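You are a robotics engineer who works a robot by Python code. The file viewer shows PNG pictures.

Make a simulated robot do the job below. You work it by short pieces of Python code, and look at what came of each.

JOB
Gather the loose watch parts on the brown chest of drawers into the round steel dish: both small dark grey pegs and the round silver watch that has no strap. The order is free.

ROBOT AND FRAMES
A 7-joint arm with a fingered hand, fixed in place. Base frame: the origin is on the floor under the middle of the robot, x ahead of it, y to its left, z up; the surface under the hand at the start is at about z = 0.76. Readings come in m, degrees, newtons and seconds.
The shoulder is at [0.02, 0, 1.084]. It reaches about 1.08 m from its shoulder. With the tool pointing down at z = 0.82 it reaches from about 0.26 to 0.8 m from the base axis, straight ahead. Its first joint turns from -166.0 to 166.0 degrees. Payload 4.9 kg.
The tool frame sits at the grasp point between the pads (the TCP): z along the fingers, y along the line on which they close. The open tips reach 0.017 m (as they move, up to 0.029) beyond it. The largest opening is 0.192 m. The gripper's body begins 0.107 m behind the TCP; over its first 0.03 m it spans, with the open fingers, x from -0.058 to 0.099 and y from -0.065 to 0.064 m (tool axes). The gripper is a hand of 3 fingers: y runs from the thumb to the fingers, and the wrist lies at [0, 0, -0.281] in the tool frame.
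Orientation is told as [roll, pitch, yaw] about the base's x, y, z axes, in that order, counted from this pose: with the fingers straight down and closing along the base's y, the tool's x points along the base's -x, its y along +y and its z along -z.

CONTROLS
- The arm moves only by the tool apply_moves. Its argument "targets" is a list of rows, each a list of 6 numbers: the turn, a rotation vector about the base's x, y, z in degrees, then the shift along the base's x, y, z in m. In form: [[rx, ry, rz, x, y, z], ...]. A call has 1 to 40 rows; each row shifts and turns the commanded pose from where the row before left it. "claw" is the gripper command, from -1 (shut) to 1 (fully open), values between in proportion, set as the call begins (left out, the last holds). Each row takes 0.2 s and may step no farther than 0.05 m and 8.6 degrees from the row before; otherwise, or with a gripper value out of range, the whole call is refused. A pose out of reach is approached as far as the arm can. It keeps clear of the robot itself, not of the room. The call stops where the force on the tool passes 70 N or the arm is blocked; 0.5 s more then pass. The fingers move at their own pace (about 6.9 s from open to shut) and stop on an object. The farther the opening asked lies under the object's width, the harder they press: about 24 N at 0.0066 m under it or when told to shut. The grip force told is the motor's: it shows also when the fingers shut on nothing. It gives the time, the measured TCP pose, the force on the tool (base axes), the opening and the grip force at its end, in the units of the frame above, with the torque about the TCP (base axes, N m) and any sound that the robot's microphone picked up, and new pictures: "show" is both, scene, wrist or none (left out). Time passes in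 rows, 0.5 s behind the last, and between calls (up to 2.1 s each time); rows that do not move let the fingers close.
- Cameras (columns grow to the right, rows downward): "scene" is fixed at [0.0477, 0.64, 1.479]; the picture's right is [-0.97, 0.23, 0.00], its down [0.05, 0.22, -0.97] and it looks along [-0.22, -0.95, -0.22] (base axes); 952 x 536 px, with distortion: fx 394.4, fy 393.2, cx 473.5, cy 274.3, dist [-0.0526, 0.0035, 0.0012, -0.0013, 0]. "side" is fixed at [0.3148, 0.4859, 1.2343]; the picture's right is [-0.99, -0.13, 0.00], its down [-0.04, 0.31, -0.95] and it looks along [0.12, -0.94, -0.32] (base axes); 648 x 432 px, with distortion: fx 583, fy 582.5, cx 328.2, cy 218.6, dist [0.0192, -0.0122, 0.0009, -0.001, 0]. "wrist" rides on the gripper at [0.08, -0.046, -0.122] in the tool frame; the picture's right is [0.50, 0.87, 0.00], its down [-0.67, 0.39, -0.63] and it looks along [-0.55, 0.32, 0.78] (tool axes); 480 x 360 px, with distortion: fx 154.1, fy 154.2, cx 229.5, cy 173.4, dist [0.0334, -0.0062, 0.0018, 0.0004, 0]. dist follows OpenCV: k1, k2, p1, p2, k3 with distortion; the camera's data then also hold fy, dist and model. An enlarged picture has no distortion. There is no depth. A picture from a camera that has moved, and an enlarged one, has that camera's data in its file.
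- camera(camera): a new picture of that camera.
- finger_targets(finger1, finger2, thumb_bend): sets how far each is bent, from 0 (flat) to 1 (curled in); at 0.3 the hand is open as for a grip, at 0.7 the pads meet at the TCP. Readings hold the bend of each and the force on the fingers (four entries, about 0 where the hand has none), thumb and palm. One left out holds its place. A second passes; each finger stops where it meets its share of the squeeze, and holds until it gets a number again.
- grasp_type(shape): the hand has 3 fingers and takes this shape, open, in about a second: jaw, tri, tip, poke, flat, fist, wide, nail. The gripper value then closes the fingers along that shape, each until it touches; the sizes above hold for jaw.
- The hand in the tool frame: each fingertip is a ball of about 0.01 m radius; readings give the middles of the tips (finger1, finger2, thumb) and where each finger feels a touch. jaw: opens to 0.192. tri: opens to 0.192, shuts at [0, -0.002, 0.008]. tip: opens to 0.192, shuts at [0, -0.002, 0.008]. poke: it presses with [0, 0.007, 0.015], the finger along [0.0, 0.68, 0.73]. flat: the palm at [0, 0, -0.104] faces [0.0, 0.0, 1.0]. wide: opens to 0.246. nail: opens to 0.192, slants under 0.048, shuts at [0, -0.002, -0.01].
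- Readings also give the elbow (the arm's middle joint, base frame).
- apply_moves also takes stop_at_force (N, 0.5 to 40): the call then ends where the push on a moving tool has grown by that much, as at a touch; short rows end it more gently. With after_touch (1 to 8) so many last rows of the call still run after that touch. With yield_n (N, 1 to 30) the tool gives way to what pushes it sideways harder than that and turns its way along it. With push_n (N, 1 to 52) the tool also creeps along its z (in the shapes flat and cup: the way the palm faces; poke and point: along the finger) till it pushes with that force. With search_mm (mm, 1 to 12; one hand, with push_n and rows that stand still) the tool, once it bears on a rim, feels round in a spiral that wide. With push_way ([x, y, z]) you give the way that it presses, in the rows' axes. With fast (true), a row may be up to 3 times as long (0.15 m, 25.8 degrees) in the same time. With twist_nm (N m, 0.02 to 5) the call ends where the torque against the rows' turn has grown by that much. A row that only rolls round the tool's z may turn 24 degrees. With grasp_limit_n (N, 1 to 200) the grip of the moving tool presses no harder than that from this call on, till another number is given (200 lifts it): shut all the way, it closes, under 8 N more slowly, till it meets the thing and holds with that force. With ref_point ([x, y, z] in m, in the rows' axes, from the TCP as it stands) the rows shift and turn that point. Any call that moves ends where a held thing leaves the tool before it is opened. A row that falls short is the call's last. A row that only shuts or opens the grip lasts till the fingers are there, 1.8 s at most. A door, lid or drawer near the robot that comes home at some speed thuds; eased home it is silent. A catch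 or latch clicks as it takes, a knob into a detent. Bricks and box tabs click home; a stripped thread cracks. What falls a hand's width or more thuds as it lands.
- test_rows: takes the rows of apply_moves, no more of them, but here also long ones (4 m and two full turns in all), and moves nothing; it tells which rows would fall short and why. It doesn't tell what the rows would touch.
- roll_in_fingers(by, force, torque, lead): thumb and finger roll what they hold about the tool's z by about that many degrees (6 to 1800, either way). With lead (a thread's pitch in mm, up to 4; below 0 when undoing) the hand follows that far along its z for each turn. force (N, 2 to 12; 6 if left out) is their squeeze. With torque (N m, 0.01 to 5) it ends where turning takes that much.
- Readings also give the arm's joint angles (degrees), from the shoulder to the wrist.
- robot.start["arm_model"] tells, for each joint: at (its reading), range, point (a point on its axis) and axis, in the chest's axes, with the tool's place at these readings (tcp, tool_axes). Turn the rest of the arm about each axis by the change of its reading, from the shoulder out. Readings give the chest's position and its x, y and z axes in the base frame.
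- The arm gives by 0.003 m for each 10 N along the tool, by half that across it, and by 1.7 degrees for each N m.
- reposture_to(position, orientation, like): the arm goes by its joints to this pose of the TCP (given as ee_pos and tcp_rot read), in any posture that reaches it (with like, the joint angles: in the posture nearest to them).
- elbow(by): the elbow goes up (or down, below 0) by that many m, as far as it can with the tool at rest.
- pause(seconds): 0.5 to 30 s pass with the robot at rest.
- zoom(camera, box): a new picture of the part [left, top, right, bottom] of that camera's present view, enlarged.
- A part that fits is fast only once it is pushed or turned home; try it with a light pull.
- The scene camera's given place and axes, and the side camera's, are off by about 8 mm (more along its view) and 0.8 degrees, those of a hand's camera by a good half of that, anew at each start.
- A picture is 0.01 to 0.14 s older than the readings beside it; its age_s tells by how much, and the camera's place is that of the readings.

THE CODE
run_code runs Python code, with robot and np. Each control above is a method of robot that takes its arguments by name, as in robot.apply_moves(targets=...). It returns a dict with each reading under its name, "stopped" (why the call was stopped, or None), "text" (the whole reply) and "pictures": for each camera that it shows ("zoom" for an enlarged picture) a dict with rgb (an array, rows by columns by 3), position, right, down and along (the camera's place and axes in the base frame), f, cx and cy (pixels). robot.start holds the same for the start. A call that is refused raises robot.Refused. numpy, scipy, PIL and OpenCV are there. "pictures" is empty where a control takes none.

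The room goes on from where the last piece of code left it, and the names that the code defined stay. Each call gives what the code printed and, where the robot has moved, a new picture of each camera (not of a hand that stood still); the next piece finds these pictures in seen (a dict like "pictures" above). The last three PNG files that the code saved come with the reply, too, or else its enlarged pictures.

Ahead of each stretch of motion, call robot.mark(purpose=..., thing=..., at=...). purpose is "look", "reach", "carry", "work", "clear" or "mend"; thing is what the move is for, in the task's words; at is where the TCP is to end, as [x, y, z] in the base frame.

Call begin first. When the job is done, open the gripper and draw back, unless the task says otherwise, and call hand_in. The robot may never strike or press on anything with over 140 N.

Request:
begin()

```text
The code runs in /workdir/runs/start0.
time_s: 0.0
ee_pos: [0.5348, -0.1591, 1.079]
tcp_rot: [0.0, 0.1, 0.0]
ft_force: [0.3, 0.7, 0.4]
wrist_torque: [0.02, -0.01, 0.02]
width: 0.1919
grasp_force: 0.1
shape: jaw
bend: [0.3, 0.3, 0.3]
finger forces: [0.1, 0.1, 0.0, 0.0, 0.0, 0.0]
fingertips: [[0.0904, 0.0534, 0.0084], [-0.0909, 0.0526, 0.0071], [0.0004, -0.1055, 0.008]]
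joint angles: [9.9, 8.3, 8.5, 87.2, 0.0, 76.0, -99.9]
elbow: [0.1346, -0.02, 1.4261]
chest position: [-0.0002, -0.0011, 1.0839]
chest axes: [[1.0, 0.0002, -0.0001], [-0.0002, 1.0, 0.0], [0.0001, 0.0, 1.0]]
at 0 s; pictures: scene, wrist, side
```

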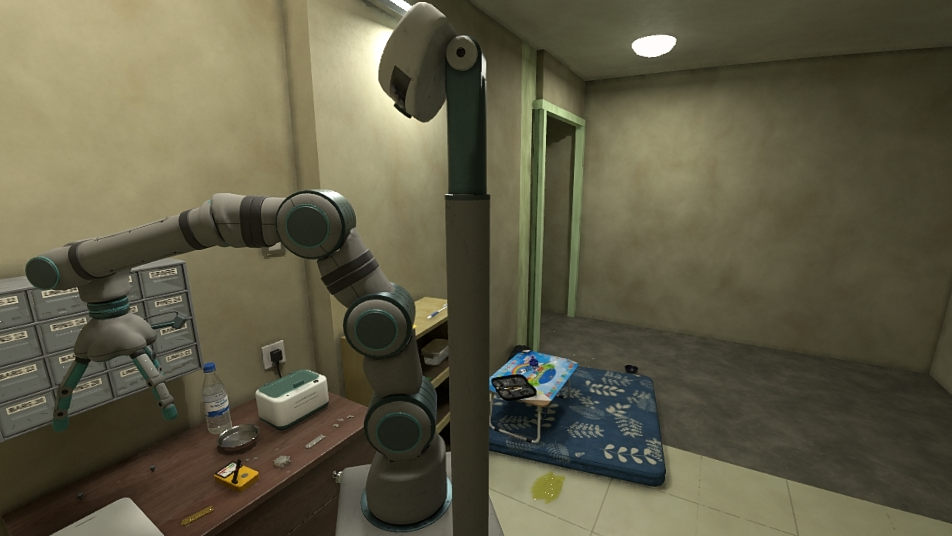

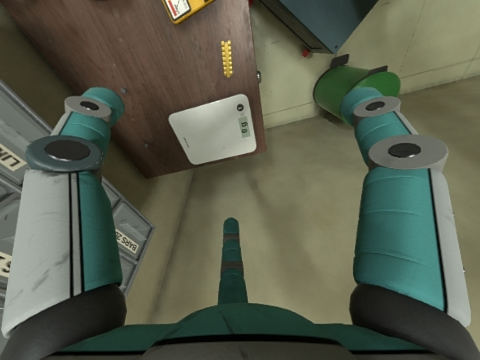

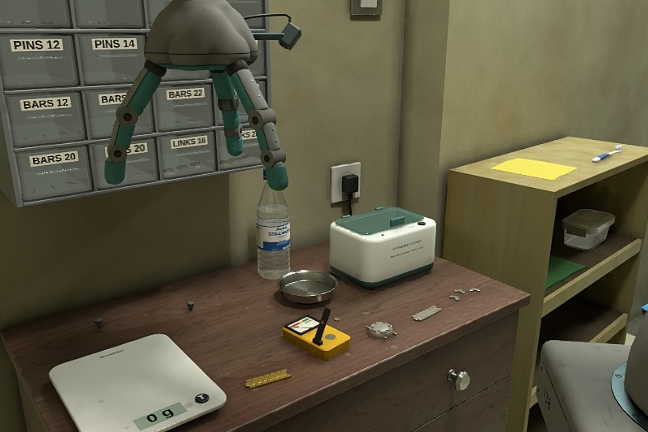

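```python
from PIL import Image
import json
print(robot.start.keys())
print(robot.start['arm_model'])
for k,p in robot.start['pictures'].items():
    print(k,{a:b for a,b in p.items() if a!='rgb'})
def Z(cam,box,name):
    r=robot.zoom(camera=cam,box=box); p=r['pictures']['zoom']; Image.fromarray(p['rgb']).save(name); print(name,p['rgb'].shape,{a:b for a,b in p.items() if a!='rgb'}); return p
z1=Z('side',[250,240,460,380],'z1.png')
z2=Z('side',[60,260,230,373],'z2.png')
z3=Z('side',[350,270,500,370],'z3.png')
```

```text
dict_keys(['stopped', 'text', 'time_s', 'ee_pos', 'tcp_rot', 'ft_force', 'wrist_torque', 'width', 'grasp_force', 'shape', 'bend', 'finger forces', 'fingertips', 'joint angles', 'elbow', 'chest position', 'chest axes', 'pictures', 'arm_model'])
{'at': [9.91, 8.27, 8.52, 87.18, -0.01, 76.03, -99.92], 'range': [[-164.0, 164.0], [-84.0, 118.0], [-26.0, 95.0], [2.0, 147.0], [-164.0, 164.0], [-115.0, 115.0], [-172.0, 172.0]], 'point': [[0.0199, 0.0, -0.1732], [0.0199, 0.0, 0.0002], [0.0456, -0.0045, 0.1792], [0.1344, -0.02, 0.3409], [0.2727, -0.0442, 0.3469], [0.5348, -0.1592, 0.2777], [0.5348, -0.1592, 0.2077]], 'axis': [[0.0001, 0.0, -1.0], [0.1721, 0.9851, 0.0], [0.1721, 0.9851, 0.0], [0.1721, 0.9851, 0.0], [0.956, -0.167, -0.2413], [0.1721, 0.9851, -0.0001], [0.0001, -0.0001, -1.0]], 'slides': [False, False, False, False, False, False, False], 'tcp': [0.5348, -0.1592, -0.0034], 'tool_axes': [[-1.0, -0.0002, -0.0001], [-0.0002, 1.0, -0.0001], [0.0001, -0.0001, -1.0]]}
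scene {'position': array([0.0477, 0.64  , 1.479 ]), 'right': array([-0.9742,  0.2255,  0.    ]), 'down': array([ 0.0503,  0.2172, -0.9748]), 'along': array([-0.2199, -0.9497, -0.223 ]), 'f': 394.4, 'cx': 473.5, 'cy': 274.3, 'fy': 393.2, 'dist': array([-0.0526,  0.0035,  0.0012, -0.0013,  0.    ]), 'model': 'radial', 'age_s': 0.026}
wrist {'position': array([ 0.4547, -0.206 ,  1.2022]), 'right': array([-5.006e-01,  8.657e-01, -4.000e-04]), 'down': array([0.6709, 0.3881, 0.6319]), 'along': array([ 0.5472,  0.316 , -0.7751]), 'f': 154.1, 'cx': 229.5, 'cy': 173.4, 'fy': 154.2, 'dist': array([ 0.0334, -0.0062,  0.0018,  0.0004,  0.    ]), 'model': 'radial', 'age_s': 0.027}
side {'position': array([0.3148, 0.4859, 1.2343]), 'right': array([-0.9918, -0.1275,  0.    ]), 'down': array([-0.0405,  0.3149, -0.9483]), 'along': array([ 0.1209, -0.9405, -0.3175]), 'f': 583.0, 'cx': 328.2, 'cy': 218.6, 'fy': 582.5, 'dist': array([ 0.0192, -0.0122,  0.0009, -0.001 ,  0.    ]), 'model': 'radial', 'age_s': 0.031}
z1.png (436, 648, 3) {'position': array([0.3148, 0.4859, 1.2343]), 'right': array([-0.9918, -0.1275,  0.    ]), 'down': array([-0.0405,  0.3149, -0.9483]), 'along': array([ 0.1209, -0.9405, -0.3175]), 'f': 1799.9, 'cx': 241.1, 'cy': -63.9, 'age_s': 0.031}
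z2.png (436, 648, 3) {'position': array([0.3148, 0.4859, 1.2343]), 'right': array([-0.9918, -0.1275,  0.    ]), 'down': array([-0.0405,  0.3149, -0.9483]), 'along': array([ 0.1209, -0.9405, -0.3175]), 'f': 2236.5, 'cx': 1023.5, 'cy': -156.4, 'age_s': 0.031}
z3.png (436, 648, 3) {'position': array([0.3148, 0.4859, 1.2343]), 'right': array([-0.9918, -0.1275,  0.    ]), 'down': array([-0.0405,  0.3149, -0.9483]), 'along': array([ 0.1209, -0.9405, -0.3175]), 'f': 2521.0, 'cx': -94.5, 'cy': -220.0, 'age_s': 0.031}
at 0 s; pictures: z1.png, z2.png, z3.png
```

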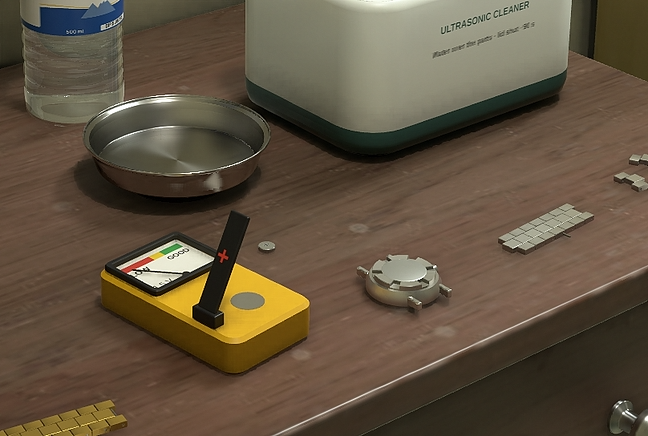

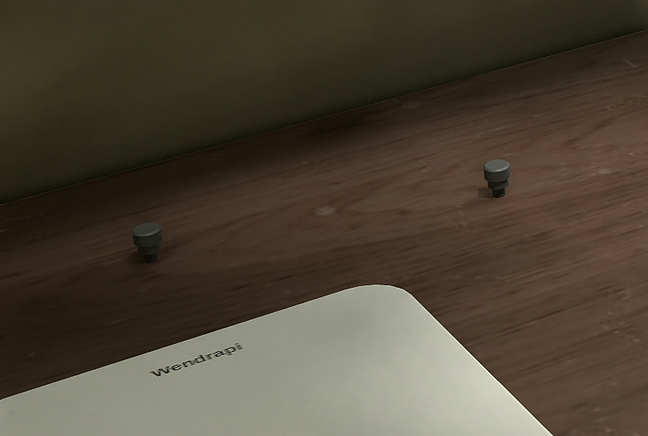

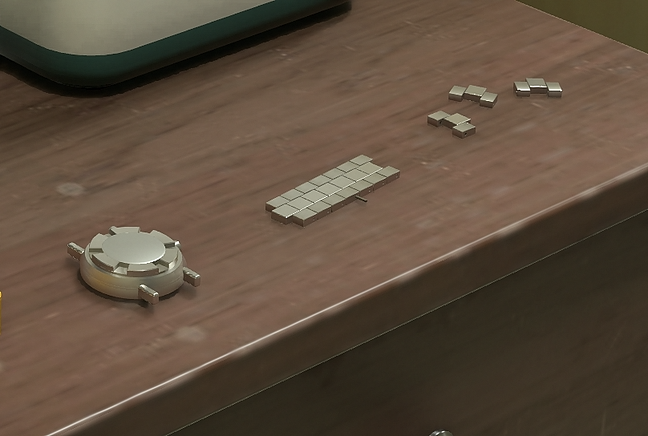

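```python
s1=Z('scene',[50,440,210,530],'s1.png')
s2=Z('scene',[190,400,350,490],'s2.png')
w1=Z('wrist',[60,0,300,180],'w1.png')
```

```text
s1.png (537, 952, 3) {'position': array([0.0477, 0.64  , 1.479 ]), 'right': array([-0.9742,  0.2255,  0.    ]), 'down': array([ 0.0503,  0.2172, -0.9748]), 'along': array([-0.2199, -0.9497, -0.223 ]), 'f': 1978.0, 'cx': 2309.2, 'cy': -858.1, 'age_s': 0.026}
s2.png (537, 952, 3) {'position': array([0.0477, 0.64  , 1.479 ]), 'right': array([-0.9742,  0.2255,  0.    ]), 'down': array([ 0.0503,  0.2172, -0.9748]), 'along': array([-0.2199, -0.9497, -0.223 ]), 'f': 2161.9, 'cx': 1625.6, 'cy': -696.7, 'age_s': 0.026}
w1.png (358, 480, 3) {'position': array([ 0.4547, -0.206 ,  1.2022]), 'right': array([-5.006e-01,  8.657e-01, -4.000e-04]), 'down': array([0.6709, 0.3881, 0.6319]), 'along': array([ 0.5472,  0.316 , -0.7751]), 'f': 314.9, 'cx': 336.6, 'cy': 344.9, 'age_s': 0.027}
at 0 s; pictures: s1.png, s2.png, w1.png
```

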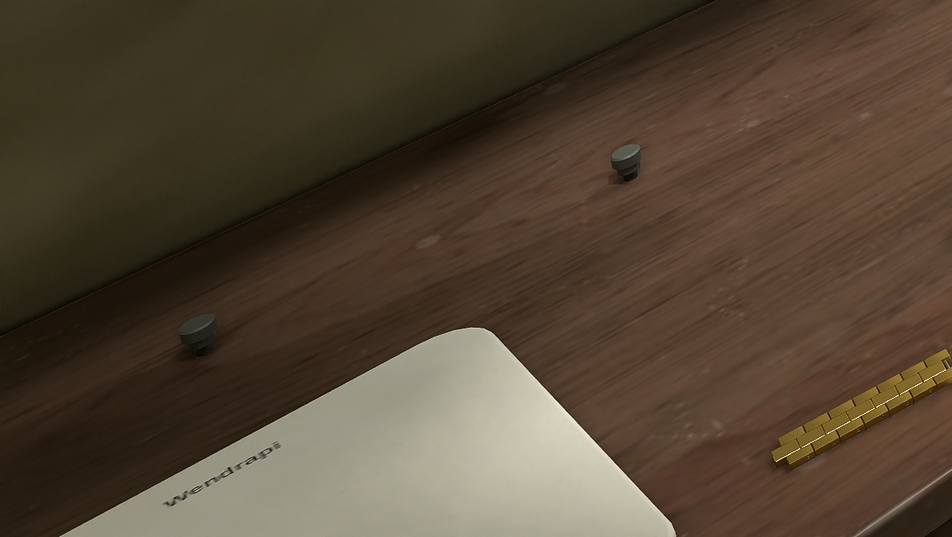

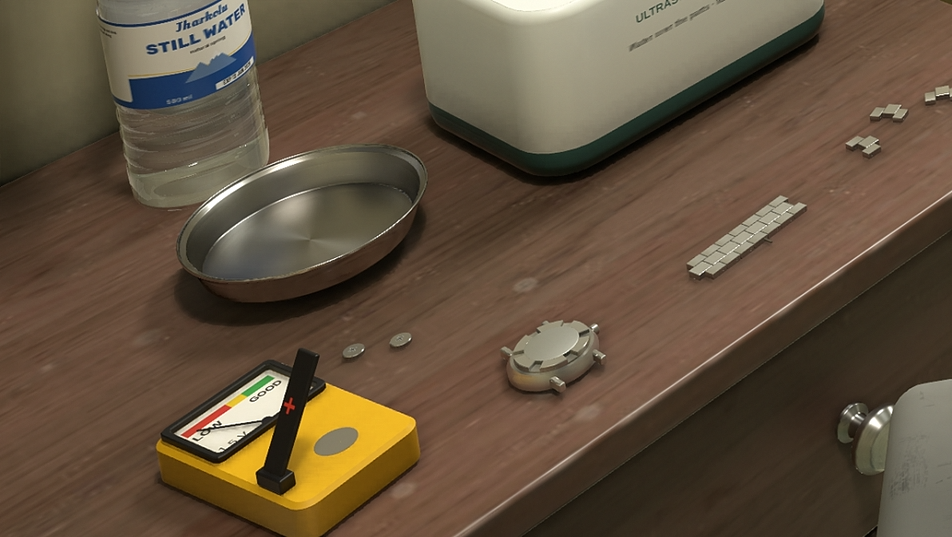

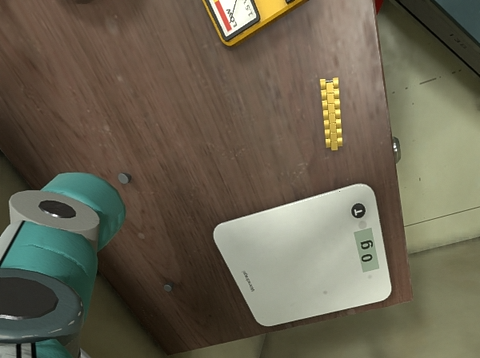

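```python
z4=Z('side',[75,307,123,339],'z4.png')
z5=Z('side',[167,290,215,322],'z5.png')
z6=Z('side',[351,310,411,350],'z6.png')
```

```text
z4.png (436, 648, 3) {'position': array([0.3148, 0.4859, 1.2343]), 'right': array([-0.9918, -0.1275,  0.    ]), 'down': array([-0.0405,  0.3149, -0.9483]), 'along': array([ 0.1209, -0.9405, -0.3175]), 'f': 7932.5, 'cx': 3427.6, 'cy': -1196.1, 'age_s': 0.031}
z5.png (436, 648, 3) {'position': array([0.3148, 0.4859, 1.2343]), 'right': array([-0.9918, -0.1275,  0.    ]), 'down': array([-0.0405,  0.3149, -0.9483]), 'along': array([ 0.1209, -0.9405, -0.3175]), 'f': 7905.5, 'cx': 2179.4, 'cy': -965.2, 'age_s': 0.031}
z6.png (436, 648, 3) {'position': array([0.3148, 0.4859, 1.2343]), 'right': array([-0.9918, -0.1275,  0.    ]), 'down': array([-0.0405,  0.3149, -0.9483]), 'along': array([ 0.1209, -0.9405, -0.3175]), 'f': 6300.8, 'cx': -246.5, 'cy': -985.4, 'age_s': 0.031}
at 0 s; pictures: z4.png, z5.png, z6.png
```

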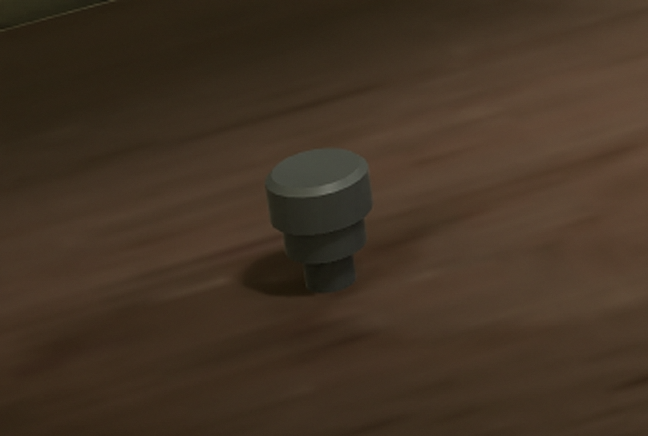

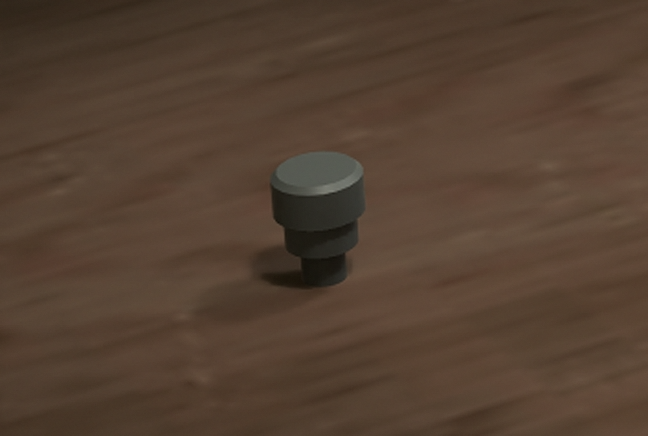

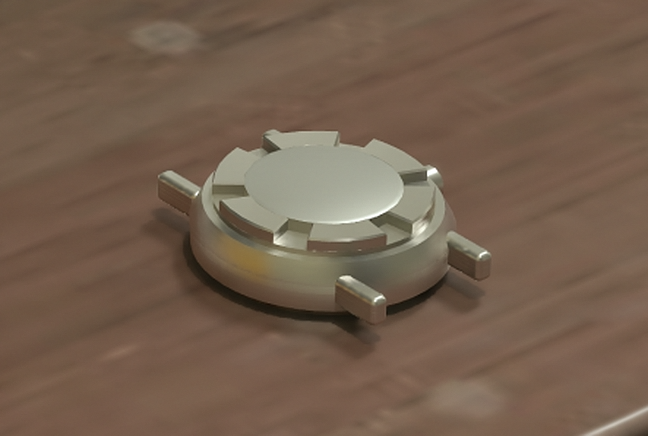

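```python
import cv2
def ray(p,u,v):
    if 'dist' in p and p.get('dist') is not None:
        K=np.array([[p['f'],0,p['cx']],[0,p.get('fy',p['f']),p['cy']],[0,0,1]])
        x,y=cv2.undistortPoints(np.array([[[u,v]]],float),K,np.array(p['dist'],float))[0,0]
    else:
        x=(u-p['cx'])/p['f']; y=(v-p['cy'])/p['f']
    d=p['along']+x*p['right']+y*p['down']
    return np.array(p['position']),d/np.linalg.norm(d)
def onz(p,u,v,z):
    o,d=ray(p,u,v); return o+d*(z-o[2])/d[2]
def tri(*obs):
    A=np.zeros((3,3));b=np.zeros(3);rs=[]
    for p,u,v in obs:
        o,d=ray(p,u,v);M=np.eye(3)-np.outer(d,d);A+=M;b+=M@o;rs.append((o,M))
    X=np.linalg.solve(A,b)
    return X.round(4),[round(float(np.linalg.norm(M@(X-o))),4) for o,M in rs]
def proj(p,X):
    d=np.array(X)-p['position']; x=d@p['right']/(d@p['along']); y=d@p['down']/(d@p['along'])
    if p.get('dist') is not None:
        k1,k2,p1,p2,k3=p['dist'];r2=x*x+y*y;s=1+k1*r2+k2*r2*r2
        x,y=x*s+2*p1*x*y+p2*(r2+2*x*x),y*s+p1*(r2+2*y*y)+2*p2*x*y
    return np.array([p['cx']+p['f']*x,p['cy']+p.get('fy',p['f'])*y])
np.set_printoptions(suppress=True,precision=4)
print('pegA top',tri((z4,318,171),(s1,198,324),(w1,167,288)), tri((z4,318,171),(w1,167,288)))
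print('pegB top',tri((z5,317,172),(s1,626,152),(w1,123,178)), tri((z5,317,172),(w1,123,178)))
print('watch top',tri((z6,324,184),(s2,551,341)))
print('dish bottom',tri((z1,178,162),(s2,307,239)))
for z in (0.755,0.76,0.765):
    print(z,'A',onz(z4,331,281,z),onz(s1,203,351,z),'B',onz(z5,324,276,z),onz(s1,630,177,z),'W',onz(z6,324,184,z+.013),onz(s2,551,341,z+.013),'D',onz(z1,178,162,z+.002),onz(s2,307,239,z+.002))
w2=Z('wrist',[100,70,180,160],'w2.png')
w3=Z('wrist',[150,0,270,90],'w3.png')
z7=Z('side',[0,0,330,220],'z7.png')
```

```text
pegA top (array([ 0.7994, -0.3117,  0.7666]), [0.0082, 0.0102, 0.0041]) (array([ 0.7925, -0.3121,  0.7742]), [0.0023, 0.0023])
pegB top (array([ 0.6694, -0.3887,  0.7686]), [0.0061, 0.0111, 0.0079]) (array([ 0.664 , -0.3901,  0.7737]), [0.0039, 0.0039])
watch top (array([ 0.3355, -0.3141,  0.7915]), [0.0009, 0.0009])
dish bottom (array([ 0.4644, -0.4051,  0.8005]), [0.0, 0.0])
0.755 A [ 0.8004 -0.3213  0.755 ] [ 0.7976 -0.2946  0.755 ] B [ 0.6717 -0.3991  0.755 ] [ 0.6733 -0.3747  0.755 ] W [ 0.3371 -0.3584  0.768 ] [ 0.3446 -0.3454  0.768 ] D [ 0.4795 -0.4944  0.757 ] [ 0.4911 -0.472   0.757 ]
0.76 A [ 0.7953 -0.3129  0.76  ] [ 0.7924 -0.2881  0.76  ] B [ 0.668  -0.3898  0.76  ] [ 0.669  -0.3677  0.76  ] W [ 0.3368 -0.3494  0.773 ] [ 0.3425 -0.3385  0.773 ] D [ 0.4777 -0.4841  0.762 ] [ 0.488  -0.4643  0.762 ]
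0.765 A [ 0.7902 -0.3045  0.765 ] [ 0.7873 -0.2817  0.765 ] B [ 0.6643 -0.3806  0.765 ] [ 0.6646 -0.3607  0.765 ] W [ 0.3366 -0.3403  0.778 ] [ 0.3404 -0.3315  0.778 ] D [ 0.476  -0.4738  0.767 ] [ 0.485  -0.4566  0.767 ]
w2.png (358, 480, 3) {'position': array([ 0.4547, -0.206 ,  1.2022]), 'right': array([-0.5006,  0.8657, -0.0004]), 'down': array([0.6709, 0.3881, 0.6319]), 'along': array([ 0.5472,  0.316 , -0.7751]), 'f': 622.5, 'cx': 595.5, 'cy': 412.2, 'age_s': 0.027}
w3.png (358, 480, 3) {'position': array([ 0.4547, -0.206 ,  1.2022]), 'right': array([-0.5006,  0.8657, -0.0004]), 'down': array([0.6709, 0.3881, 0.6319]), 'along': array([ 0.5472,  0.316 , -0.7751]), 'f': 624.2, 'cx': 317.6, 'cy': 688.1, 'age_s': 0.027}
z7.png (436, 648, 3) {'position': array([0.3148, 0.4859, 1.2343]), 'right': array([-0.9918, -0.1275,  0.    ]), 'down': array([-0.0405,  0.3149, -0.9483]), 'along': array([ 0.1209, -0.9405, -0.3175]), 'f': 1152.0, 'cx': 644.2, 'cy': 432.6, 'age_s': 0.031}
at 0 s; pictures: w2.png, w3.png, z7.png
```

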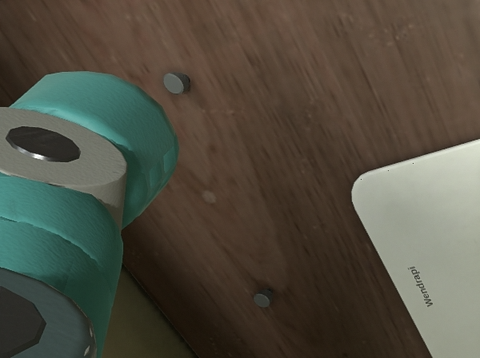

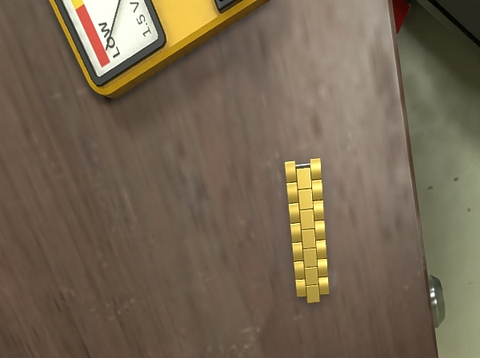

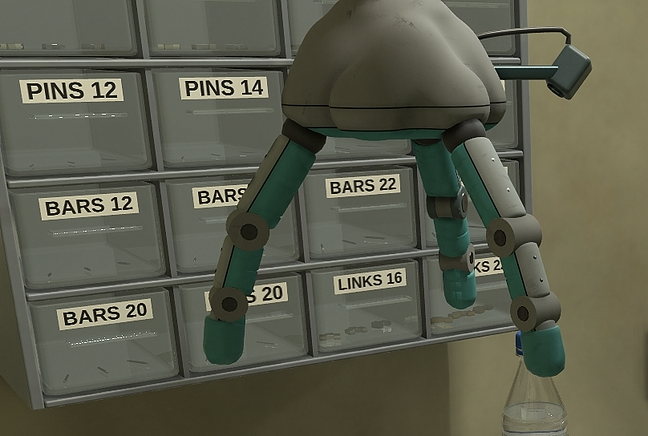

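```python
s3=Z('scene',[0,320,220,444],'s3.png')
z8=Z('side',[200,100,320,200],'z8.png')
w4=Z('wrist',[0,60,240,330],'w4.png')
```

```text
s3.png (537, 952, 3) {'position': array([0.0477, 0.64  , 1.479 ]), 'right': array([-0.9742,  0.2255,  0.    ]), 'down': array([ 0.0503,  0.2172, -0.9748]), 'along': array([-0.2199, -0.9497, -0.223 ]), 'f': 1459.5, 'cx': 1908.8, 'cy': -160.0, 'age_s': 0.026}
z8.png (436, 648, 3) {'position': array([0.3148, 0.4859, 1.2343]), 'right': array([-0.9918, -0.1275,  0.    ]), 'down': array([-0.0405,  0.3149, -0.9483]), 'along': array([ 0.1209, -0.9405, -0.3175]), 'f': 2540.5, 'cx': 620.7, 'cy': 517.2, 'age_s': 0.031}
w4.png (358, 480, 3) {'position': array([ 0.4547, -0.206 ,  1.2022]), 'right': array([-0.5006,  0.8657, -0.0004]), 'down': array([0.6709, 0.3881, 0.6319]), 'along': array([ 0.5472,  0.316 , -0.7751]), 'f': 209.5, 'cx': 330.0, 'cy': 152.1, 'age_s': 0.027}
at 0 s; pictures: s3.png, z8.png, w4.png
```

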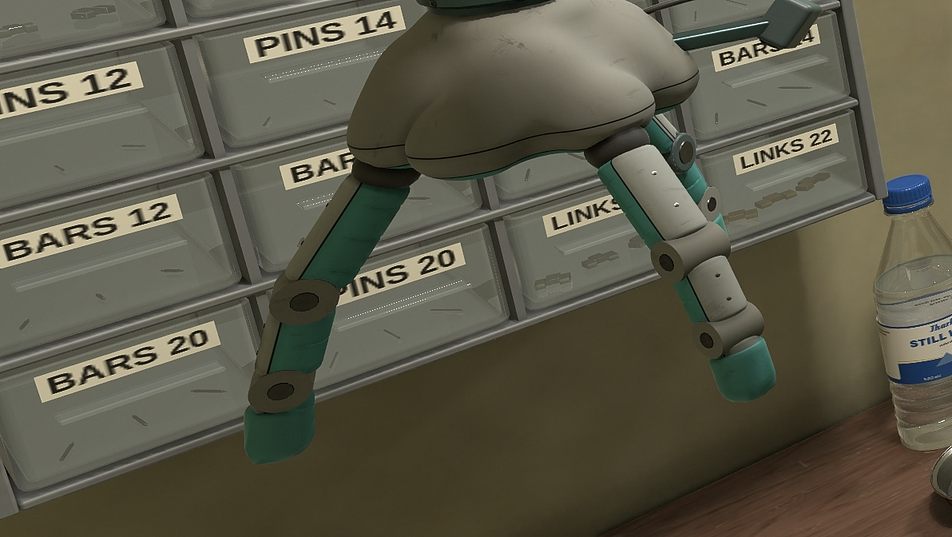

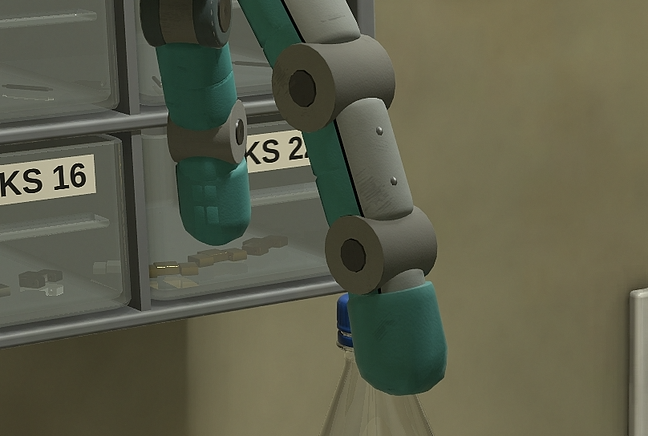

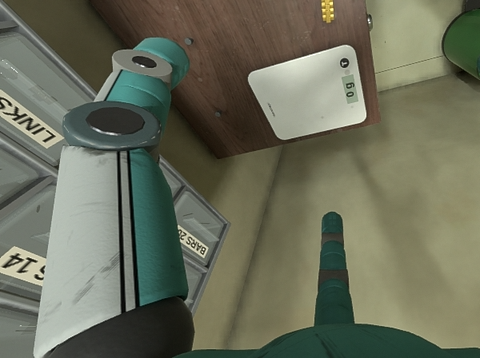

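```python
from scipy.optimize import least_squares
from scipy.spatial.transform import Rotation as Rot
R0=np.diag([-1.,1,-1])
def Rtool(rpy): return Rot.from_euler('xyz',rpy,degrees=True).as_matrix()@R0
S0=robot.start['pictures']
def camof(p):
    if np.allclose(p['position'],S0['side']['position'],atol=1e-3): return 0
    if np.allclose(p['position'],S0['scene']['position'],atol=1e-3): return 1
    return 2
def corr(p,C):
    c=C[camof(p)]; M=np.array([p['right'],p['down'],p['along']]).T
    M2=M@Rot.from_rotvec(c[:3]).as_matrix()
    q={k:v for k,v in p.items() if k!='rgb'}
    q['position']=p['position']+M@c[3:]; q['right'],q['down'],q['along']=M2.T
    return q
st=robot.start
tips=[np.array(st['ee_pos'])+Rtool(st['tcp_rot'])@np.array(t) for t in st['fingertips']]
F={ 'A':[(z4,318,171),(s1,198,324),(w2,262,299)],
 'B':[(z5,317,172),(s1,626,152),(w2,174,83)],
 't1':[(z2,324,211),(s1,428,241),(w2,208,197)],
 't2':[(z6,167,38),(s2,526,285)],
 't3':[(z6,465,400),(s2,587,412)],
 't4':[(z1,300,357),(s2,402,490)],
 'gold':[(s1,774,455),(w3,313,301)],
 'gold2':[(s1,946,365),(w3,303,166),(z1,119,413)],
 'W':[(z6,324,184),(s2,551,341)],
 'D':[(z1,178,162),(s2,307,239)],
 'cell':[(z1,266,245),(s2,400,338)],
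 'cabL':[(z7,35,409),(w4,230,223)],
 'lab1':[(z7,57,311),(s3,34,377)],
 'lab2':[(z7,151,297),(s3,214,321)],
 'lab3':[(z7,333,275),(s3,541,211)],
 'lab4':[(z7,180,80),(s3,243,37)],
 'f1':[(z8,402,355),(s3,745,382)],
 'f2':[(z7,224,347),(s3,277,443)],
 'th':[(z8,215,213)],
}
known={'f1':(tips[0],.002),'f2':(tips[1],.002),'th':(tips[2],.002)}
ZT=[0.76,0.005]
def BA():
    names=list(F)
    X0=[known[n][0] if n in known else tri(*F[n])[0] for n in names]
    def res(x):
        C=x[:18].reshape(3,6); zt=x[18]; X=x[19:].reshape(-1,3); r=[]
        for i,s in enumerate((1,1,.6)):
            r+=list(C[i,:3]/(np.radians(.5)*s))+list(C[i,3:]/(np.array([.005,.005,.008])*s))
        r.append((zt-ZT[0])/ZT[1])
        for n,P in zip(names,X):
            for p,u,v in F[n]:
                sg=max(1.0,p['f']*0.0006)
                r+=list((proj(corr(p,C),P)-[u,v])/sg)
            if n in known: r+=list((P-known[n][0])/known[n][1])
            if n[0]=='t' and n[1].isdigit(): r.append((P[2]-zt)/.0003)
        d=dict(zip(names,X)); r.append((d['A'][2]-d['B'][2])/.0003)
        return np.array(r)
    s=least_squares(res,np.r_[np.zeros(18),.76,np.ravel(X0)],x_scale=0.01,loss='soft_l1')
    cov=np.linalg.inv(s.jac.T@s.jac); sd=np.sqrt(np.diag(cov))
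    C=s.x[:18].reshape(3,6); print('cost',s.cost,'zt',s.x[18],sd[18]); print(np.degrees(C[:,:3]),C[:,3:])
    P=dict(zip(names,s.x[19:].reshape(-1,3)))
    for i,n in enumerate(names): print(n,P[n],sd[19+3*i:22+3*i],[ (proj(corr(p,C),P[n])-[u,v]).round(1) for p,u,v in F[n]])
    return C,P,s.x[18]
C,P,zt=BA()
c=lambda p:corr(p,C)
print('back edge',onz(c(z2),0,204,zt),onz(c(z2),648,31,zt))
print('front edge',onz(c(z3),50,433,zt),onz(c(z3),648,165,zt))
print('bottle',onz(c(z1),75,103,zt), tri((c(s3),907,183),(c(z8),360,296)))
print('cleaner corners',onz(c(z1),247,100,zt),onz(c(z1),370,156,zt),onz(c(z1),562,92,zt))
print('tester lever top',tri((c(z1),240,214),(c(s2),309,351)))
print('tester corners',onz(c(z1),308,335,zt),onz(c(z1),233,373,zt),onz(c(z1),102,305,zt))
print('scale corner',tri((c(z2),385,286),(c(s1),478,328),(c(w2),356,180)))
```

```text
cost 11.74473193914756 zt 0.7605099660099996 0.002872986284533841
[[ 0.1135  0.169  -0.2729]
 [-0.3128  0.6121  0.5326]
 [ 0.0065 -0.0009  0.1236]] [[ 0.0001  0.0037  0.0011]
 [ 0.0017 -0.0045  0.006 ]
 [ 0.0007  0.0005  0.0085]]
A [ 0.7859 -0.3055  0.776 ] [0.0033 0.0038 0.0028] [array([1.4, 0.3]), array([-0.2, -0.2]), array([0. , 0.1])]
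B [ 0.6601 -0.3824  0.776 ] [0.0028 0.0041 0.0028] [array([3.3, 2.4]), array([-0.1, -0.1]), array([-0.2,  0.6])]
t1 [ 0.7327 -0.359   0.7605] [0.0031 0.004  0.0029] [array([ 0.1, -0. ]), array([-0.5,  0.1]), array([-0. , -0.8])]
t2 [ 0.3603 -0.413   0.7605] [0.0024 0.0046 0.0029] [array([0.3, 3.6]), array([-0.3, -1. ])]
t3 [ 0.3112 -0.31    0.7605] [0.0023 0.004  0.0029] [array([-0.2,  1. ]), array([ 0. , -0.3])]
t4 [ 0.3802 -0.2783  0.7605] [0.0022 0.0037 0.0029] [array([ 0.5, -1. ]), array([-0.3,  0.7])]
gold [ 0.5089 -0.1767  0.7662] [0.0023 0.0029 0.0028] [array([ 0.3, -0. ]), array([-0. ,  0.3])]
gold2 [ 0.4582 -0.2115  0.765 ] [0.0023 0.003  0.0027] [array([1.1, 0.2]), array([ 0.2, -0.1]), array([-2.6, -0.2])]
W [ 0.3332 -0.3479  0.7729] [0.0024 0.0047 0.0033] [array([-0.2, -0.5]), array([0.1, 0.2])]
D [ 0.4692 -0.4548  0.7755] [0.0028 0.0064 0.0041] [array([-0.5, -1.1]), array([0.8, 1.2])]
cell [ 0.4087 -0.3817  0.7636] [0.0024 0.0052 0.0036] [array([0.3, 0.6]), array([-0.5, -0.7])]
cabL [ 0.8094 -0.1913  1.0008] [0.0031 0.0034 0.0018] [array([-0.1, -0.2]), array([ 0.1, -0.6])]
lab1 [ 0.7997 -0.2161  1.0623] [0.0037 0.0042 0.002 ] [array([-0.4, -0.2]), array([0.2, 0.1])]
lab2 [ 0.7507 -0.2504  1.0658] [0.0037 0.0047 0.0021] [array([0.9, 0.5]), array([-0.5, -0.3])]
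lab3 [ 0.6614 -0.3532  1.0654] [0.003  0.0049 0.0021] [array([-0.5, -0.4]), array([0.3, 0.3])]
lab4 [ 0.731  -0.2858  1.2093] [0.0032 0.0043 0.0018] [array([-0.6, -0.3]), array([0.4, 0.2])]
f1 [ 0.4433 -0.1071  1.0711] [0.0013 0.002  0.0013] [array([0.3, 0. ]), array([-0.3,  0.1])]
f2 [ 0.6258 -0.1057  1.0711] [0.0015 0.0018 0.0013] [array([0.2, 0.3]), array([-0.2, -0.4])]
th [ 0.5352 -0.2645  1.0717] [0.0015 0.0019 0.0014] [array([0.1, 0.1])]
back edge [ 0.8782 -0.3455  0.7605] [ 0.6479 -0.5751  0.7605]
front edge [ 0.3562 -0.2409  0.7605] [ 0.1293 -0.4674  0.7605]
bottle [ 0.5536 -0.5617  0.7605] (array([ 0.5587, -0.5666,  0.9708]), [0.0034, 0.0034])
cleaner corners [ 0.4441 -0.5819  0.7605] [ 0.3599 -0.5085  0.7605] [ 0.2404 -0.6236  0.7605]
tester lever top (array([ 0.4116, -0.2903,  0.8286]), [0.0002, 0.0002])
tester corners [ 0.3783 -0.298   0.7605] [ 0.4107 -0.2587  0.7605] [ 0.4854 -0.3128  0.7605]
scale corner (array([ 0.6629, -0.2695,  0.7778]), [0.0031, 0.0018, 0.0014])
at 0 s; pictures: none, as the robot has not moved
```

```python
s4=Z('scene',[10,235,210,348],'s4.png')
z9=Z('side',[300,190,450,290],'z9.png')
z10=Z('side',[268,260,346,312],'z10.png')
U=np.array([1,1,0])/2**.5; N=np.array([-1,1,0])/2**.5; UP=np.array([0,0,1.])
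un=lambda X:np.array([X@U,X@N,X[2]])
for k in P: print(k,un(P[k]))
for dz in (0.107,0.165,0.2,0.23,0.281,0.31):
    print(dz,proj(c(s4),np.array(st['ee_pos'])+[0,0,dz]))
```

```text
s4.png (537, 952, 3) {'position': array([0.0477, 0.64  , 1.479 ]), 'right': array([-0.9742,  0.2255,  0.    ]), 'down': array([ 0.0503,  0.2172, -0.9748]), 'along': array([-0.2199, -0.9497, -0.223 ]), 'f': 1632.7, 'cx': 2066.2, 'cy': 194.7, 'age_s': 0.026}
z9.png (436, 648, 3) {'position': array([0.3148, 0.4859, 1.2343]), 'right': array([-0.9918, -0.1275,  0.    ]), 'down': array([-0.0405,  0.3149, -0.9483]), 'along': array([ 0.1209, -0.9405, -0.3175]), 'f': 2518.3, 'cx': 121.9, 'cy': 125.7, 'age_s': 0.031}
z10.png (436, 648, 3) {'position': array([0.3148, 0.4859, 1.2343]), 'right': array([-0.9918, -0.1275,  0.    ]), 'down': array([-0.0405,  0.3149, -0.9483]), 'along': array([ 0.1209, -0.9405, -0.3175]), 'f': 4850.4, 'cx': 500.1, 'cy': -342.5, 'age_s': 0.031}
A [ 0.3397 -0.7717  0.776 ]
B [ 0.1964 -0.7372  0.776 ]
t1 [ 0.2643 -0.7719  0.7605]
t2 [-0.0373 -0.5468  0.7605]
t3 [ 0.0009 -0.4393  0.7605]
t4 [ 0.0721 -0.4656  0.7605]
gold [ 0.2349 -0.4848  0.7662]
gold2 [ 0.1744 -0.4735  0.765 ]
W [-0.0104 -0.4817  0.7729]
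D [ 0.0102 -0.6533  0.7755]
cell [ 0.0191 -0.5589  0.7636]
cabL [ 0.4371 -0.7075  1.0008]
lab1 [ 0.4126 -0.7183  1.0623]
lab2 [ 0.3538 -0.7079  1.0658]
lab3 [ 0.2179 -0.7174  1.0654]
lab4 [ 0.3148 -0.719   1.2093]
f1 [ 0.2377 -0.3892  1.0711]
f2 [ 0.3678 -0.5172  1.0711]
th [ 0.1914 -0.5655  1.0717]
0.107 [531.2633 526.6032]
0.165 [500.9603 399.6663]
0.2 [482.106 320.687]
0.23 [465.5908 251.5058]
0.281 [436.7341 130.6273]
0.31 [419.8702  59.9856]
at 0 s; pictures: s4.png, z9.png, z10.png
```

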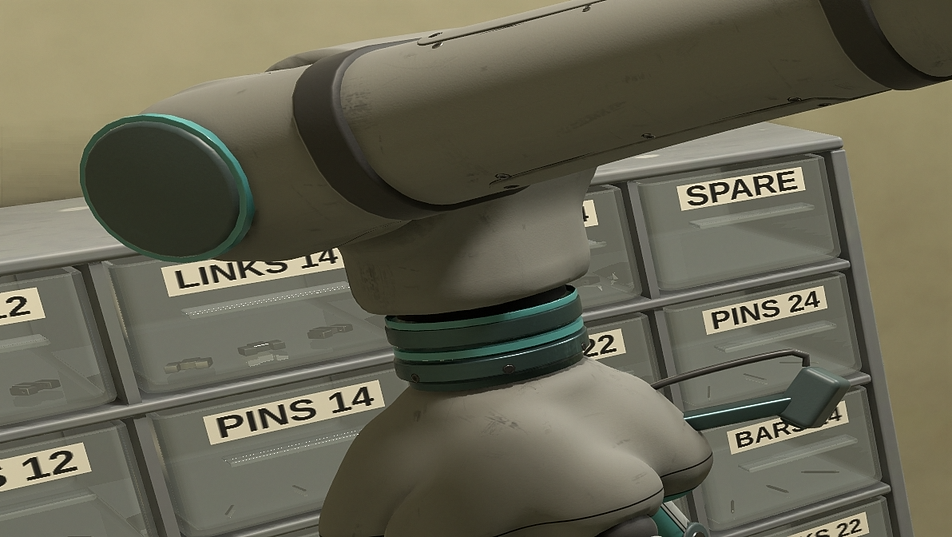

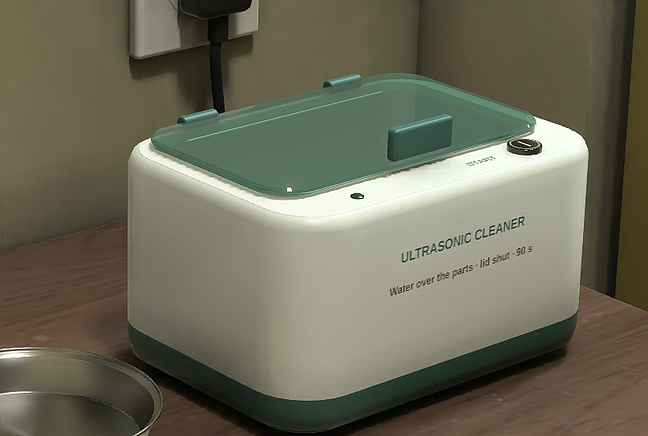

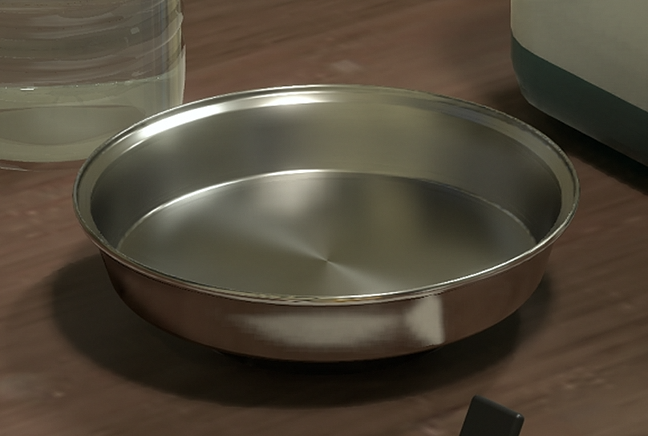

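```python
def fitcirc(obs,z=None,x0=None):
    def res(x):
        zz=x[3] if z is None else z
        return np.array([np.linalg.norm(onz(p,u,v,zz)[:2]-x[:2])-x[2] for p,u,v in obs])
    s=least_squares(res,x0 if z is None else x0[:3]); return s.x,np.abs(s.fun).max()
rim1=[(c(z10),u,v) for u,v in [(73,197),(579,190),(330,85),(320,304),(185,104),(480,106),(150,275),(500,272)]]
rim2=[(c(s2),u,v) for u,v in [(176,250),(427,176),(367,144),(240,282),(270,165),(340,258)]]
print('rim',fitcirc(rim1+rim2,None,[.47,-.46,.055,.79]))
bot=[(c(z10),u,v) for u,v in [(118,245),(535,240),(325,170),(200,188),(450,187)]]
outer=[(c(z10),u,v) for u,v in [(113,285),(540,282),(325,361),(200,344),(450,342)]]
foot=[(c(z10),u,v) for u,v in [(222,353),(325,371),(432,351),(270,366)]]
for z in (.7605,.765,.77,.775): print(z,fitcirc(bot,z,[.47,-.46,.05]),fitcirc(outer,z,[.47,-.46,.05]),onz(c(z10),326,260,z))
print('foot',fitcirc(foot,.7605,[.47,-.46,.03]))
for z in (.78,.785,.79,.795): print(z,fitcirc(rim1,z,[.47,-.46,.05]),fitcirc(rim2,z,[.47,-.46,.05]))
print('watch lugs',[un(onz(c(z6),u,v,.769)-P['W']) for u,v in [(165,174),(378,300),(484,254),(270,133)]])
print('watch back',fitcirc([(c(z6),u,v) for u,v in [(244,184),(404,184),(324,145),(324,223)]],.773,[.33,-.35,.01]))
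print('watch case',fitcirc([(c(z6),u,v) for u,v in [(191,240),(451,238),(320,311),(230,290),(410,293)]],.7635,[.33,-.35,.02]))
# cleaner height
o,d=ray(c(z9),290,218); t=(np.array([.3599,-.5085])-o[:2])@d[:2]/(d[:2]@d[:2]); print('cleaner top',o+t*d)
o,d=ray(c(s3),884,199); t=(-.7075-o@N)/(d@N); print('cab right',un(o+t*d))
def Rlean(th,yaw=45,az=135):
    a=np.radians(az); L=np.array([np.cos(a),np.sin(a),0]); ax=np.cross(UP,L)
    return Rot.from_rotvec(ax*np.radians(th)).as_matrix()@Rtool([0,0,yaw])
def row(p0,Ra,p1,Rb): return list(Rot.from_matrix(Rb@Ra.T).as_rotvec(degrees=True))+list(np.array(p1)-p0)
p0=np.array(st['ee_pos']);Ra=Rtool(st['tcp_rot'])
Dc=np.array([.472,-.468,.785])
seq=[(P['W']+[0,0,.08],Rlean(0)),(P['W'],Rlean(0)),(P['W']+[0,0,.08],Rlean(0)),(Dc+[0,0,.06],Rlean(20)),(Dc,Rlean(20)),(Dc+[0,0,.06]+N*.06,Rlean(20)),(P['B'],Rlean(22)),(P['A'],Rlean(29))]
rows=[]
for p,R in seq: rows.append(row(p0,Ra,p,R)); p0,Ra=p,R
print(robot.test_rows(targets=rows)['text'])
print(Rlean(29))
```

```text
rim (array([ 0.4691, -0.4549,  0.0549,  0.793 ]), np.float64(0.0013154657489938895))
0.7605 (array([ 0.4753, -0.488 ,  0.0477]), np.float64(0.0004087077910278625)) (array([ 0.4748, -0.4862,  0.0484]), np.float64(0.0002311304666881009)) [ 0.4751 -0.4874  0.7605]
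0.765 (array([ 0.4737, -0.4787,  0.0472]), np.float64(0.0004047943391136191)) (array([ 0.4732, -0.4769,  0.0479]), np.float64(0.00022891738789253963)) [ 0.4736 -0.478   0.765 ]
0.77 (array([ 0.472 , -0.4684,  0.0467]), np.float64(0.00040044616613801876)) (array([ 0.4715, -0.4665,  0.0474]), np.float64(0.00022645828822729502)) [ 0.4719 -0.4677  0.77  ]
0.775 (array([ 0.4703, -0.458 ,  0.0462]), np.float64(0.00039609814737347204)) (array([ 0.4698, -0.4562,  0.0469]), np.float64(0.0002239994598227657)) [ 0.4702 -0.4573  0.775 ]
foot (array([ 0.4714, -0.4663,  0.033 ]), np.float64(0.00014050171303996856))
0.78 (array([ 0.4743, -0.483 ,  0.0569]), np.float64(0.001098369868653297)) (array([ 0.4762, -0.4751,  0.0554]), np.float64(0.00012080113803904224))
0.785 (array([ 0.4725, -0.4722,  0.0562]), np.float64(0.0010861784645775086)) (array([ 0.4731, -0.4672,  0.055 ]), np.float64(0.00011994083881478046))
0.79 (array([ 0.4708, -0.4614,  0.0556]), np.float64(0.0010739875883597483)) (array([ 0.47  , -0.4593,  0.0546]), np.float64(0.00011908077146850077))
0.795 (array([ 0.469 , -0.4507,  0.055 ]), np.float64(0.0010617960360404452)) (array([ 0.467 , -0.4514,  0.0543]), np.float64(0.00011821995737833213))
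watch lugs [array([ 0.0121, -0.0215, -0.0039]), array([ 0.0122,  0.0249, -0.0039]), array([-0.0092,  0.0246, -0.0039]), array([-0.0089, -0.0215, -0.0039])]
watch back (array([ 0.3332, -0.3476,  0.0118]), np.float64(3.0215721641354415e-05))
watch case (array([ 0.3335, -0.3467,  0.0194]), np.float64(0.0006966941263302183))
cleaner top [ 0.3678 -0.5081  0.8597]
cab right [ 0.0435 -0.7075  0.9994]
every row is in reach
fingertips at the last pose, as now bent (base frame): [[0.692, -0.34, 0.744], [0.82, -0.211, 0.745], [0.854, -0.374, 0.822]]
[[-0.7071 -0.6184  0.3428]
 [-0.7071  0.6184 -0.3428]
 [ 0.     -0.4848 -0.8746]]
at 0 s; pictures: scene, wrist, side
```

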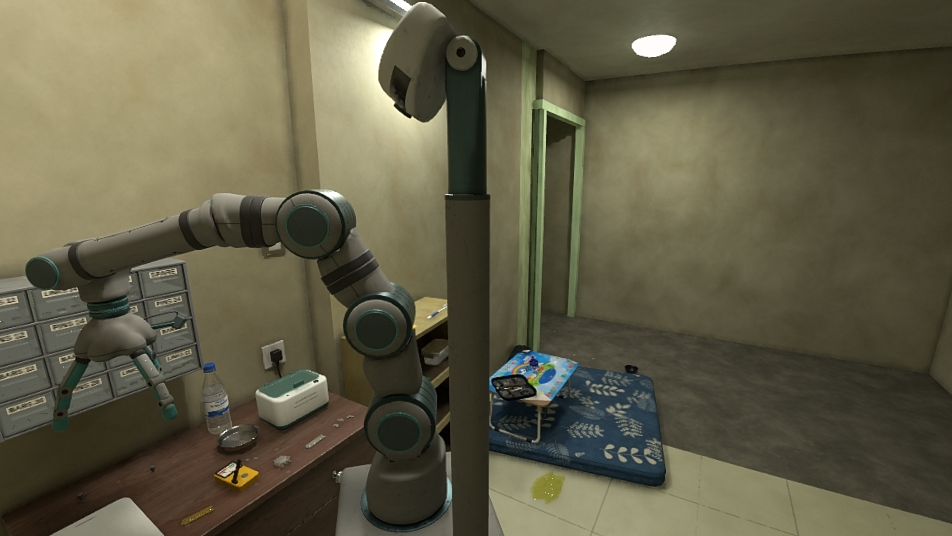

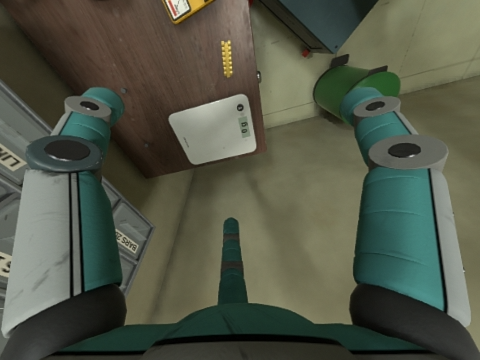

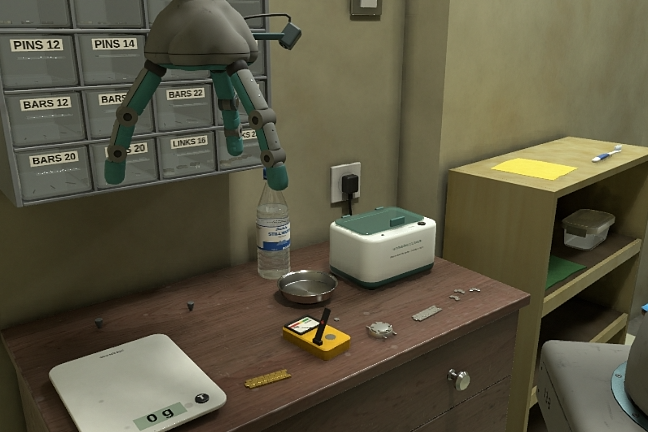

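```python
from scipy.spatial.transform import Slerp
from scipy.special import comb
last=robot.start
cmd=[np.array(st['ee_pos']),Rtool([0,0,0])]
claw_of=lambda w: 2*w/0.192-1
def path(ctrl,R1,n,rspan=(0,1)):
    """Bezier from the commanded pose through control points, eased."""
    pts=np.array([cmd[0]]+[np.array(q,float) for q in ctrl]); k=len(pts)-1
    tt=np.linspace(0,1,400)
    B=sum(comb(k,i)*np.outer(tt**i*(1-tt)**(k-i),pts[i]) for i in range(k+1))
    L=np.r_[0,np.cumsum(np.linalg.norm(np.diff(B,axis=0),axis=1))]; L/=max(L[-1],1e-9)
    sl=Slerp([0,1],Rot.from_matrix([cmd[1],R1])); out=[]
    for i in range(1,n+1):
        s=i/n; s=s*s*(3-2*s)
        p=np.array([np.interp(s,L,B[:,j]) for j in range(3)])
        q=np.clip((s-rspan[0])/(rspan[1]-rspan[0]),0,1)
        out.append((p,sl(q).as_matrix()))
    return out
def torows(ps):
    p0,Ra=cmd; rows=[]
    for p,R in ps: rows.append([float(x) for x in row(p0,Ra,p,R)]); p0,Ra=p,R
    return rows
def go(ps,**kw):
    global last
    last=robot.apply_moves(targets=torows(ps),**kw)
    if last['stopped']: cmd[:]=[np.array(last['ee_pos']),ps[-1][1]]
    else: cmd[:]=[ps[-1][0],ps[-1][1]]
    print(last['text']); print('cmd',cmd[0]); return last
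def tipsb(r=None):
    r=r or last
    return np.array([np.array(r['ee_pos'])+Rtool(r['tcp_rot'])@np.array(t) for t in r['fingertips']])
Wc=np.array([0.3334,-0.3472,0.7605])
tgt=Wc+[0,0,0.085]
ps=path([Wc+[0.02,0.02,0.24],tgt],Rlean(0),20,(0,.85))
print(robot.test_rows(targets=torows(ps))['text'])
robot.mark(purpose='reach',thing='round silver watch',at=[0.333,-0.347,0.779])
r=go(ps,claw=claw_of(0.056))
```

```text
every row is in reach
fingertips at the last pose, as now bent (base frame): [[0.232, -0.374, 0.839], [0.36, -0.246, 0.839], [0.409, -0.422, 0.839]]
time_s: 5.0
ee_pos: [0.3352, -0.3468, 0.8458]
tcp_rot: [0.1, 0.7, 44.6]
ft_force: [0.5, 0.2, -0.1]
wrist_torque: [0.02, 0.04, -0.04]
width: 0.0564
grasp_force: 0.1
shape: jaw
bend: [0.58, 0.58, 0.59]
finger forces: [0.1, 0.0, 0.0, 0.1, 0.0, 0.0]
fingertips: [[0.0327, 0.0196, 0.0074], [-0.0334, 0.0193, 0.0061], [-0.0002, -0.038, 0.008]]
joint angles: [38.9, 21.2, -5.3, 122.5, -1.0, 41.8, -172.8]
elbow: [0.1386, -0.0958, 1.4157]
joints allow a turn about the tool's z of: [340.0, 0.0]
chest position: [-0.0003, -0.0011, 1.0839]
chest axes: [[1.0, 0.0002, 0.0], [-0.0002, 1.0, 0.0], [0.0, 0.0, 1.0]]
cmd [ 0.3334 -0.3472  0.8455]
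at 5 s; pictures: scene, wrist, side
```

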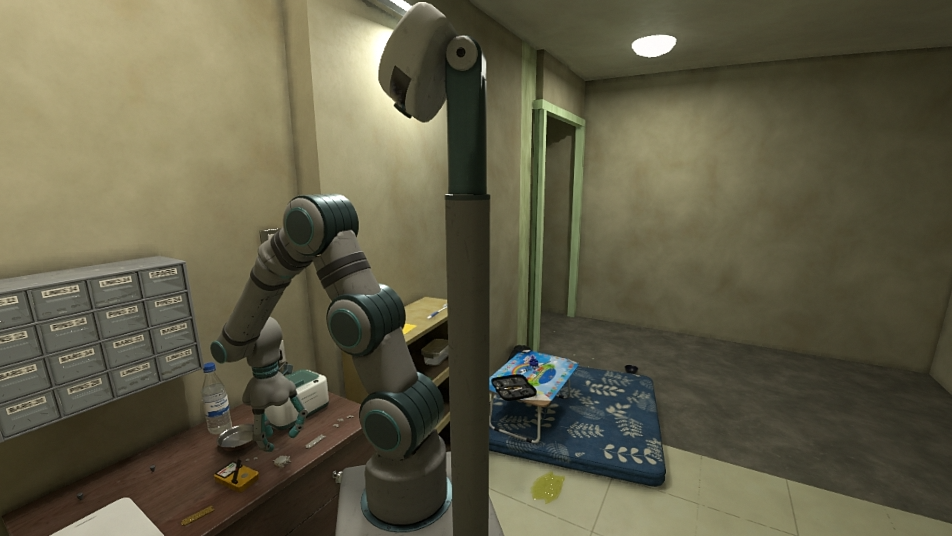

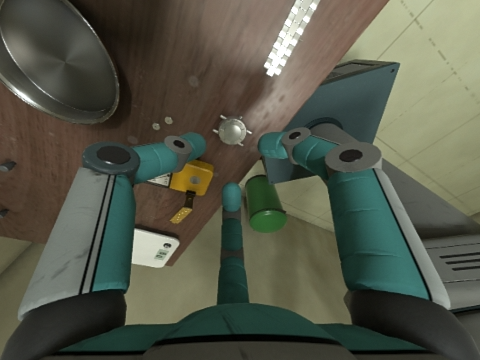

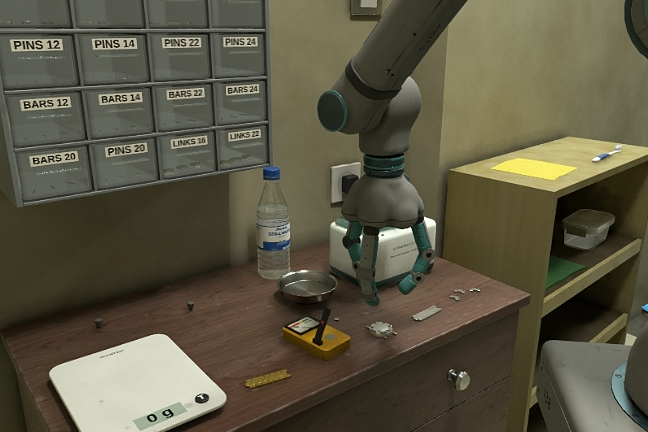

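```python
r1=last; W1=seen['wrist']
w5=Z('wrist',[150,60,310,180],'w5.png')
w6=Z('wrist',[0,0,320,240],'w6.png')
z11=Z('side',[310,240,460,340],'z11.png')
print(tipsb())
for t in tipsb(): print(proj(c(z11),t),proj(c(w5),t),proj(w5,t),proj(w6,t))
for k in ('W','t2','t3','t4','cell','A','B','D'): print(k,proj(c(w5),P[k]),proj(w5,P[k]),proj(c(w6),P[k]))
```

```text
w5.png (358, 480, 3) {'position': array([ 0.3106, -0.4343,  0.9704]), 'right': array([-0.9638,  0.2663,  0.0071]), 'down': array([0.2123, 0.7517, 0.6244]), 'along': array([ 0.161 ,  0.6034, -0.7811]), 'f': 465.7, 'cx': 238.7, 'cy': 338.5, 'age_s': 0.022}
w6.png (358, 480, 3) {'position': array([ 0.3106, -0.4343,  0.9704]), 'right': array([-0.9638,  0.2663,  0.0071]), 'down': array([0.2123, 0.7517, 0.6244]), 'along': array([ 0.161 ,  0.6034, -0.7811]), 'f': 235.8, 'cx': 340.9, 'cy': 257.9, 'age_s': 0.022}
z11.png (436, 648, 3) {'position': array([0.3148, 0.4859, 1.2343]), 'right': array([-0.9918, -0.1275,  0.    ]), 'down': array([-0.0405,  0.3149, -0.9483]), 'along': array([ 0.1209, -0.9405, -0.3175]), 'f': 2519.7, 'cx': 78.4, 'cy': -90.6, 'age_s': 0.026}
[[ 0.2981 -0.3559  0.8388]
 [ 0.3454 -0.3097  0.8393]
 [ 0.3619 -0.3738  0.8377]]
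[410.6891 210.8203] [342.9891 250.3384] [339.3949 257.2328] [391.8853 216.7516]
[273.4748 257.9745] [233.62   388.4174] [235.5314 387.4018] [339.2956 282.6607]
[237.9939 182.9478] [121.99   249.0261] [131.0408 255.5304] [286.3884 215.8896]
W [236.303  213.5085] [238.2088 219.6845] [339.6863 194.6125]
t2 [120.8419  61.3259] [128.5818  75.0933] [281.2244 117.5572]
t3 [299.74   261.7285] [299.0948 265.57  ] [371.8067 219.0279]
t4 [189.2014 339.484 ] [191.9664 340.2225] [315.8371 258.3982]
cell [ 46.2527 178.134 ] [ 55.9462 185.3784] [243.4573 176.7011]
A [-427.4643  458.5924] [-408.1772  454.626 ] [  3.598  318.7069]
B [-416.8984  322.5157] [-392.2845  322.7062] [  8.9479 249.8066]
D [-237.8423   31.1801] [-210.8333   47.4007] [ 99.6102 102.2933]
at 5 s; pictures: w5.png, w6.png, z11.png
```

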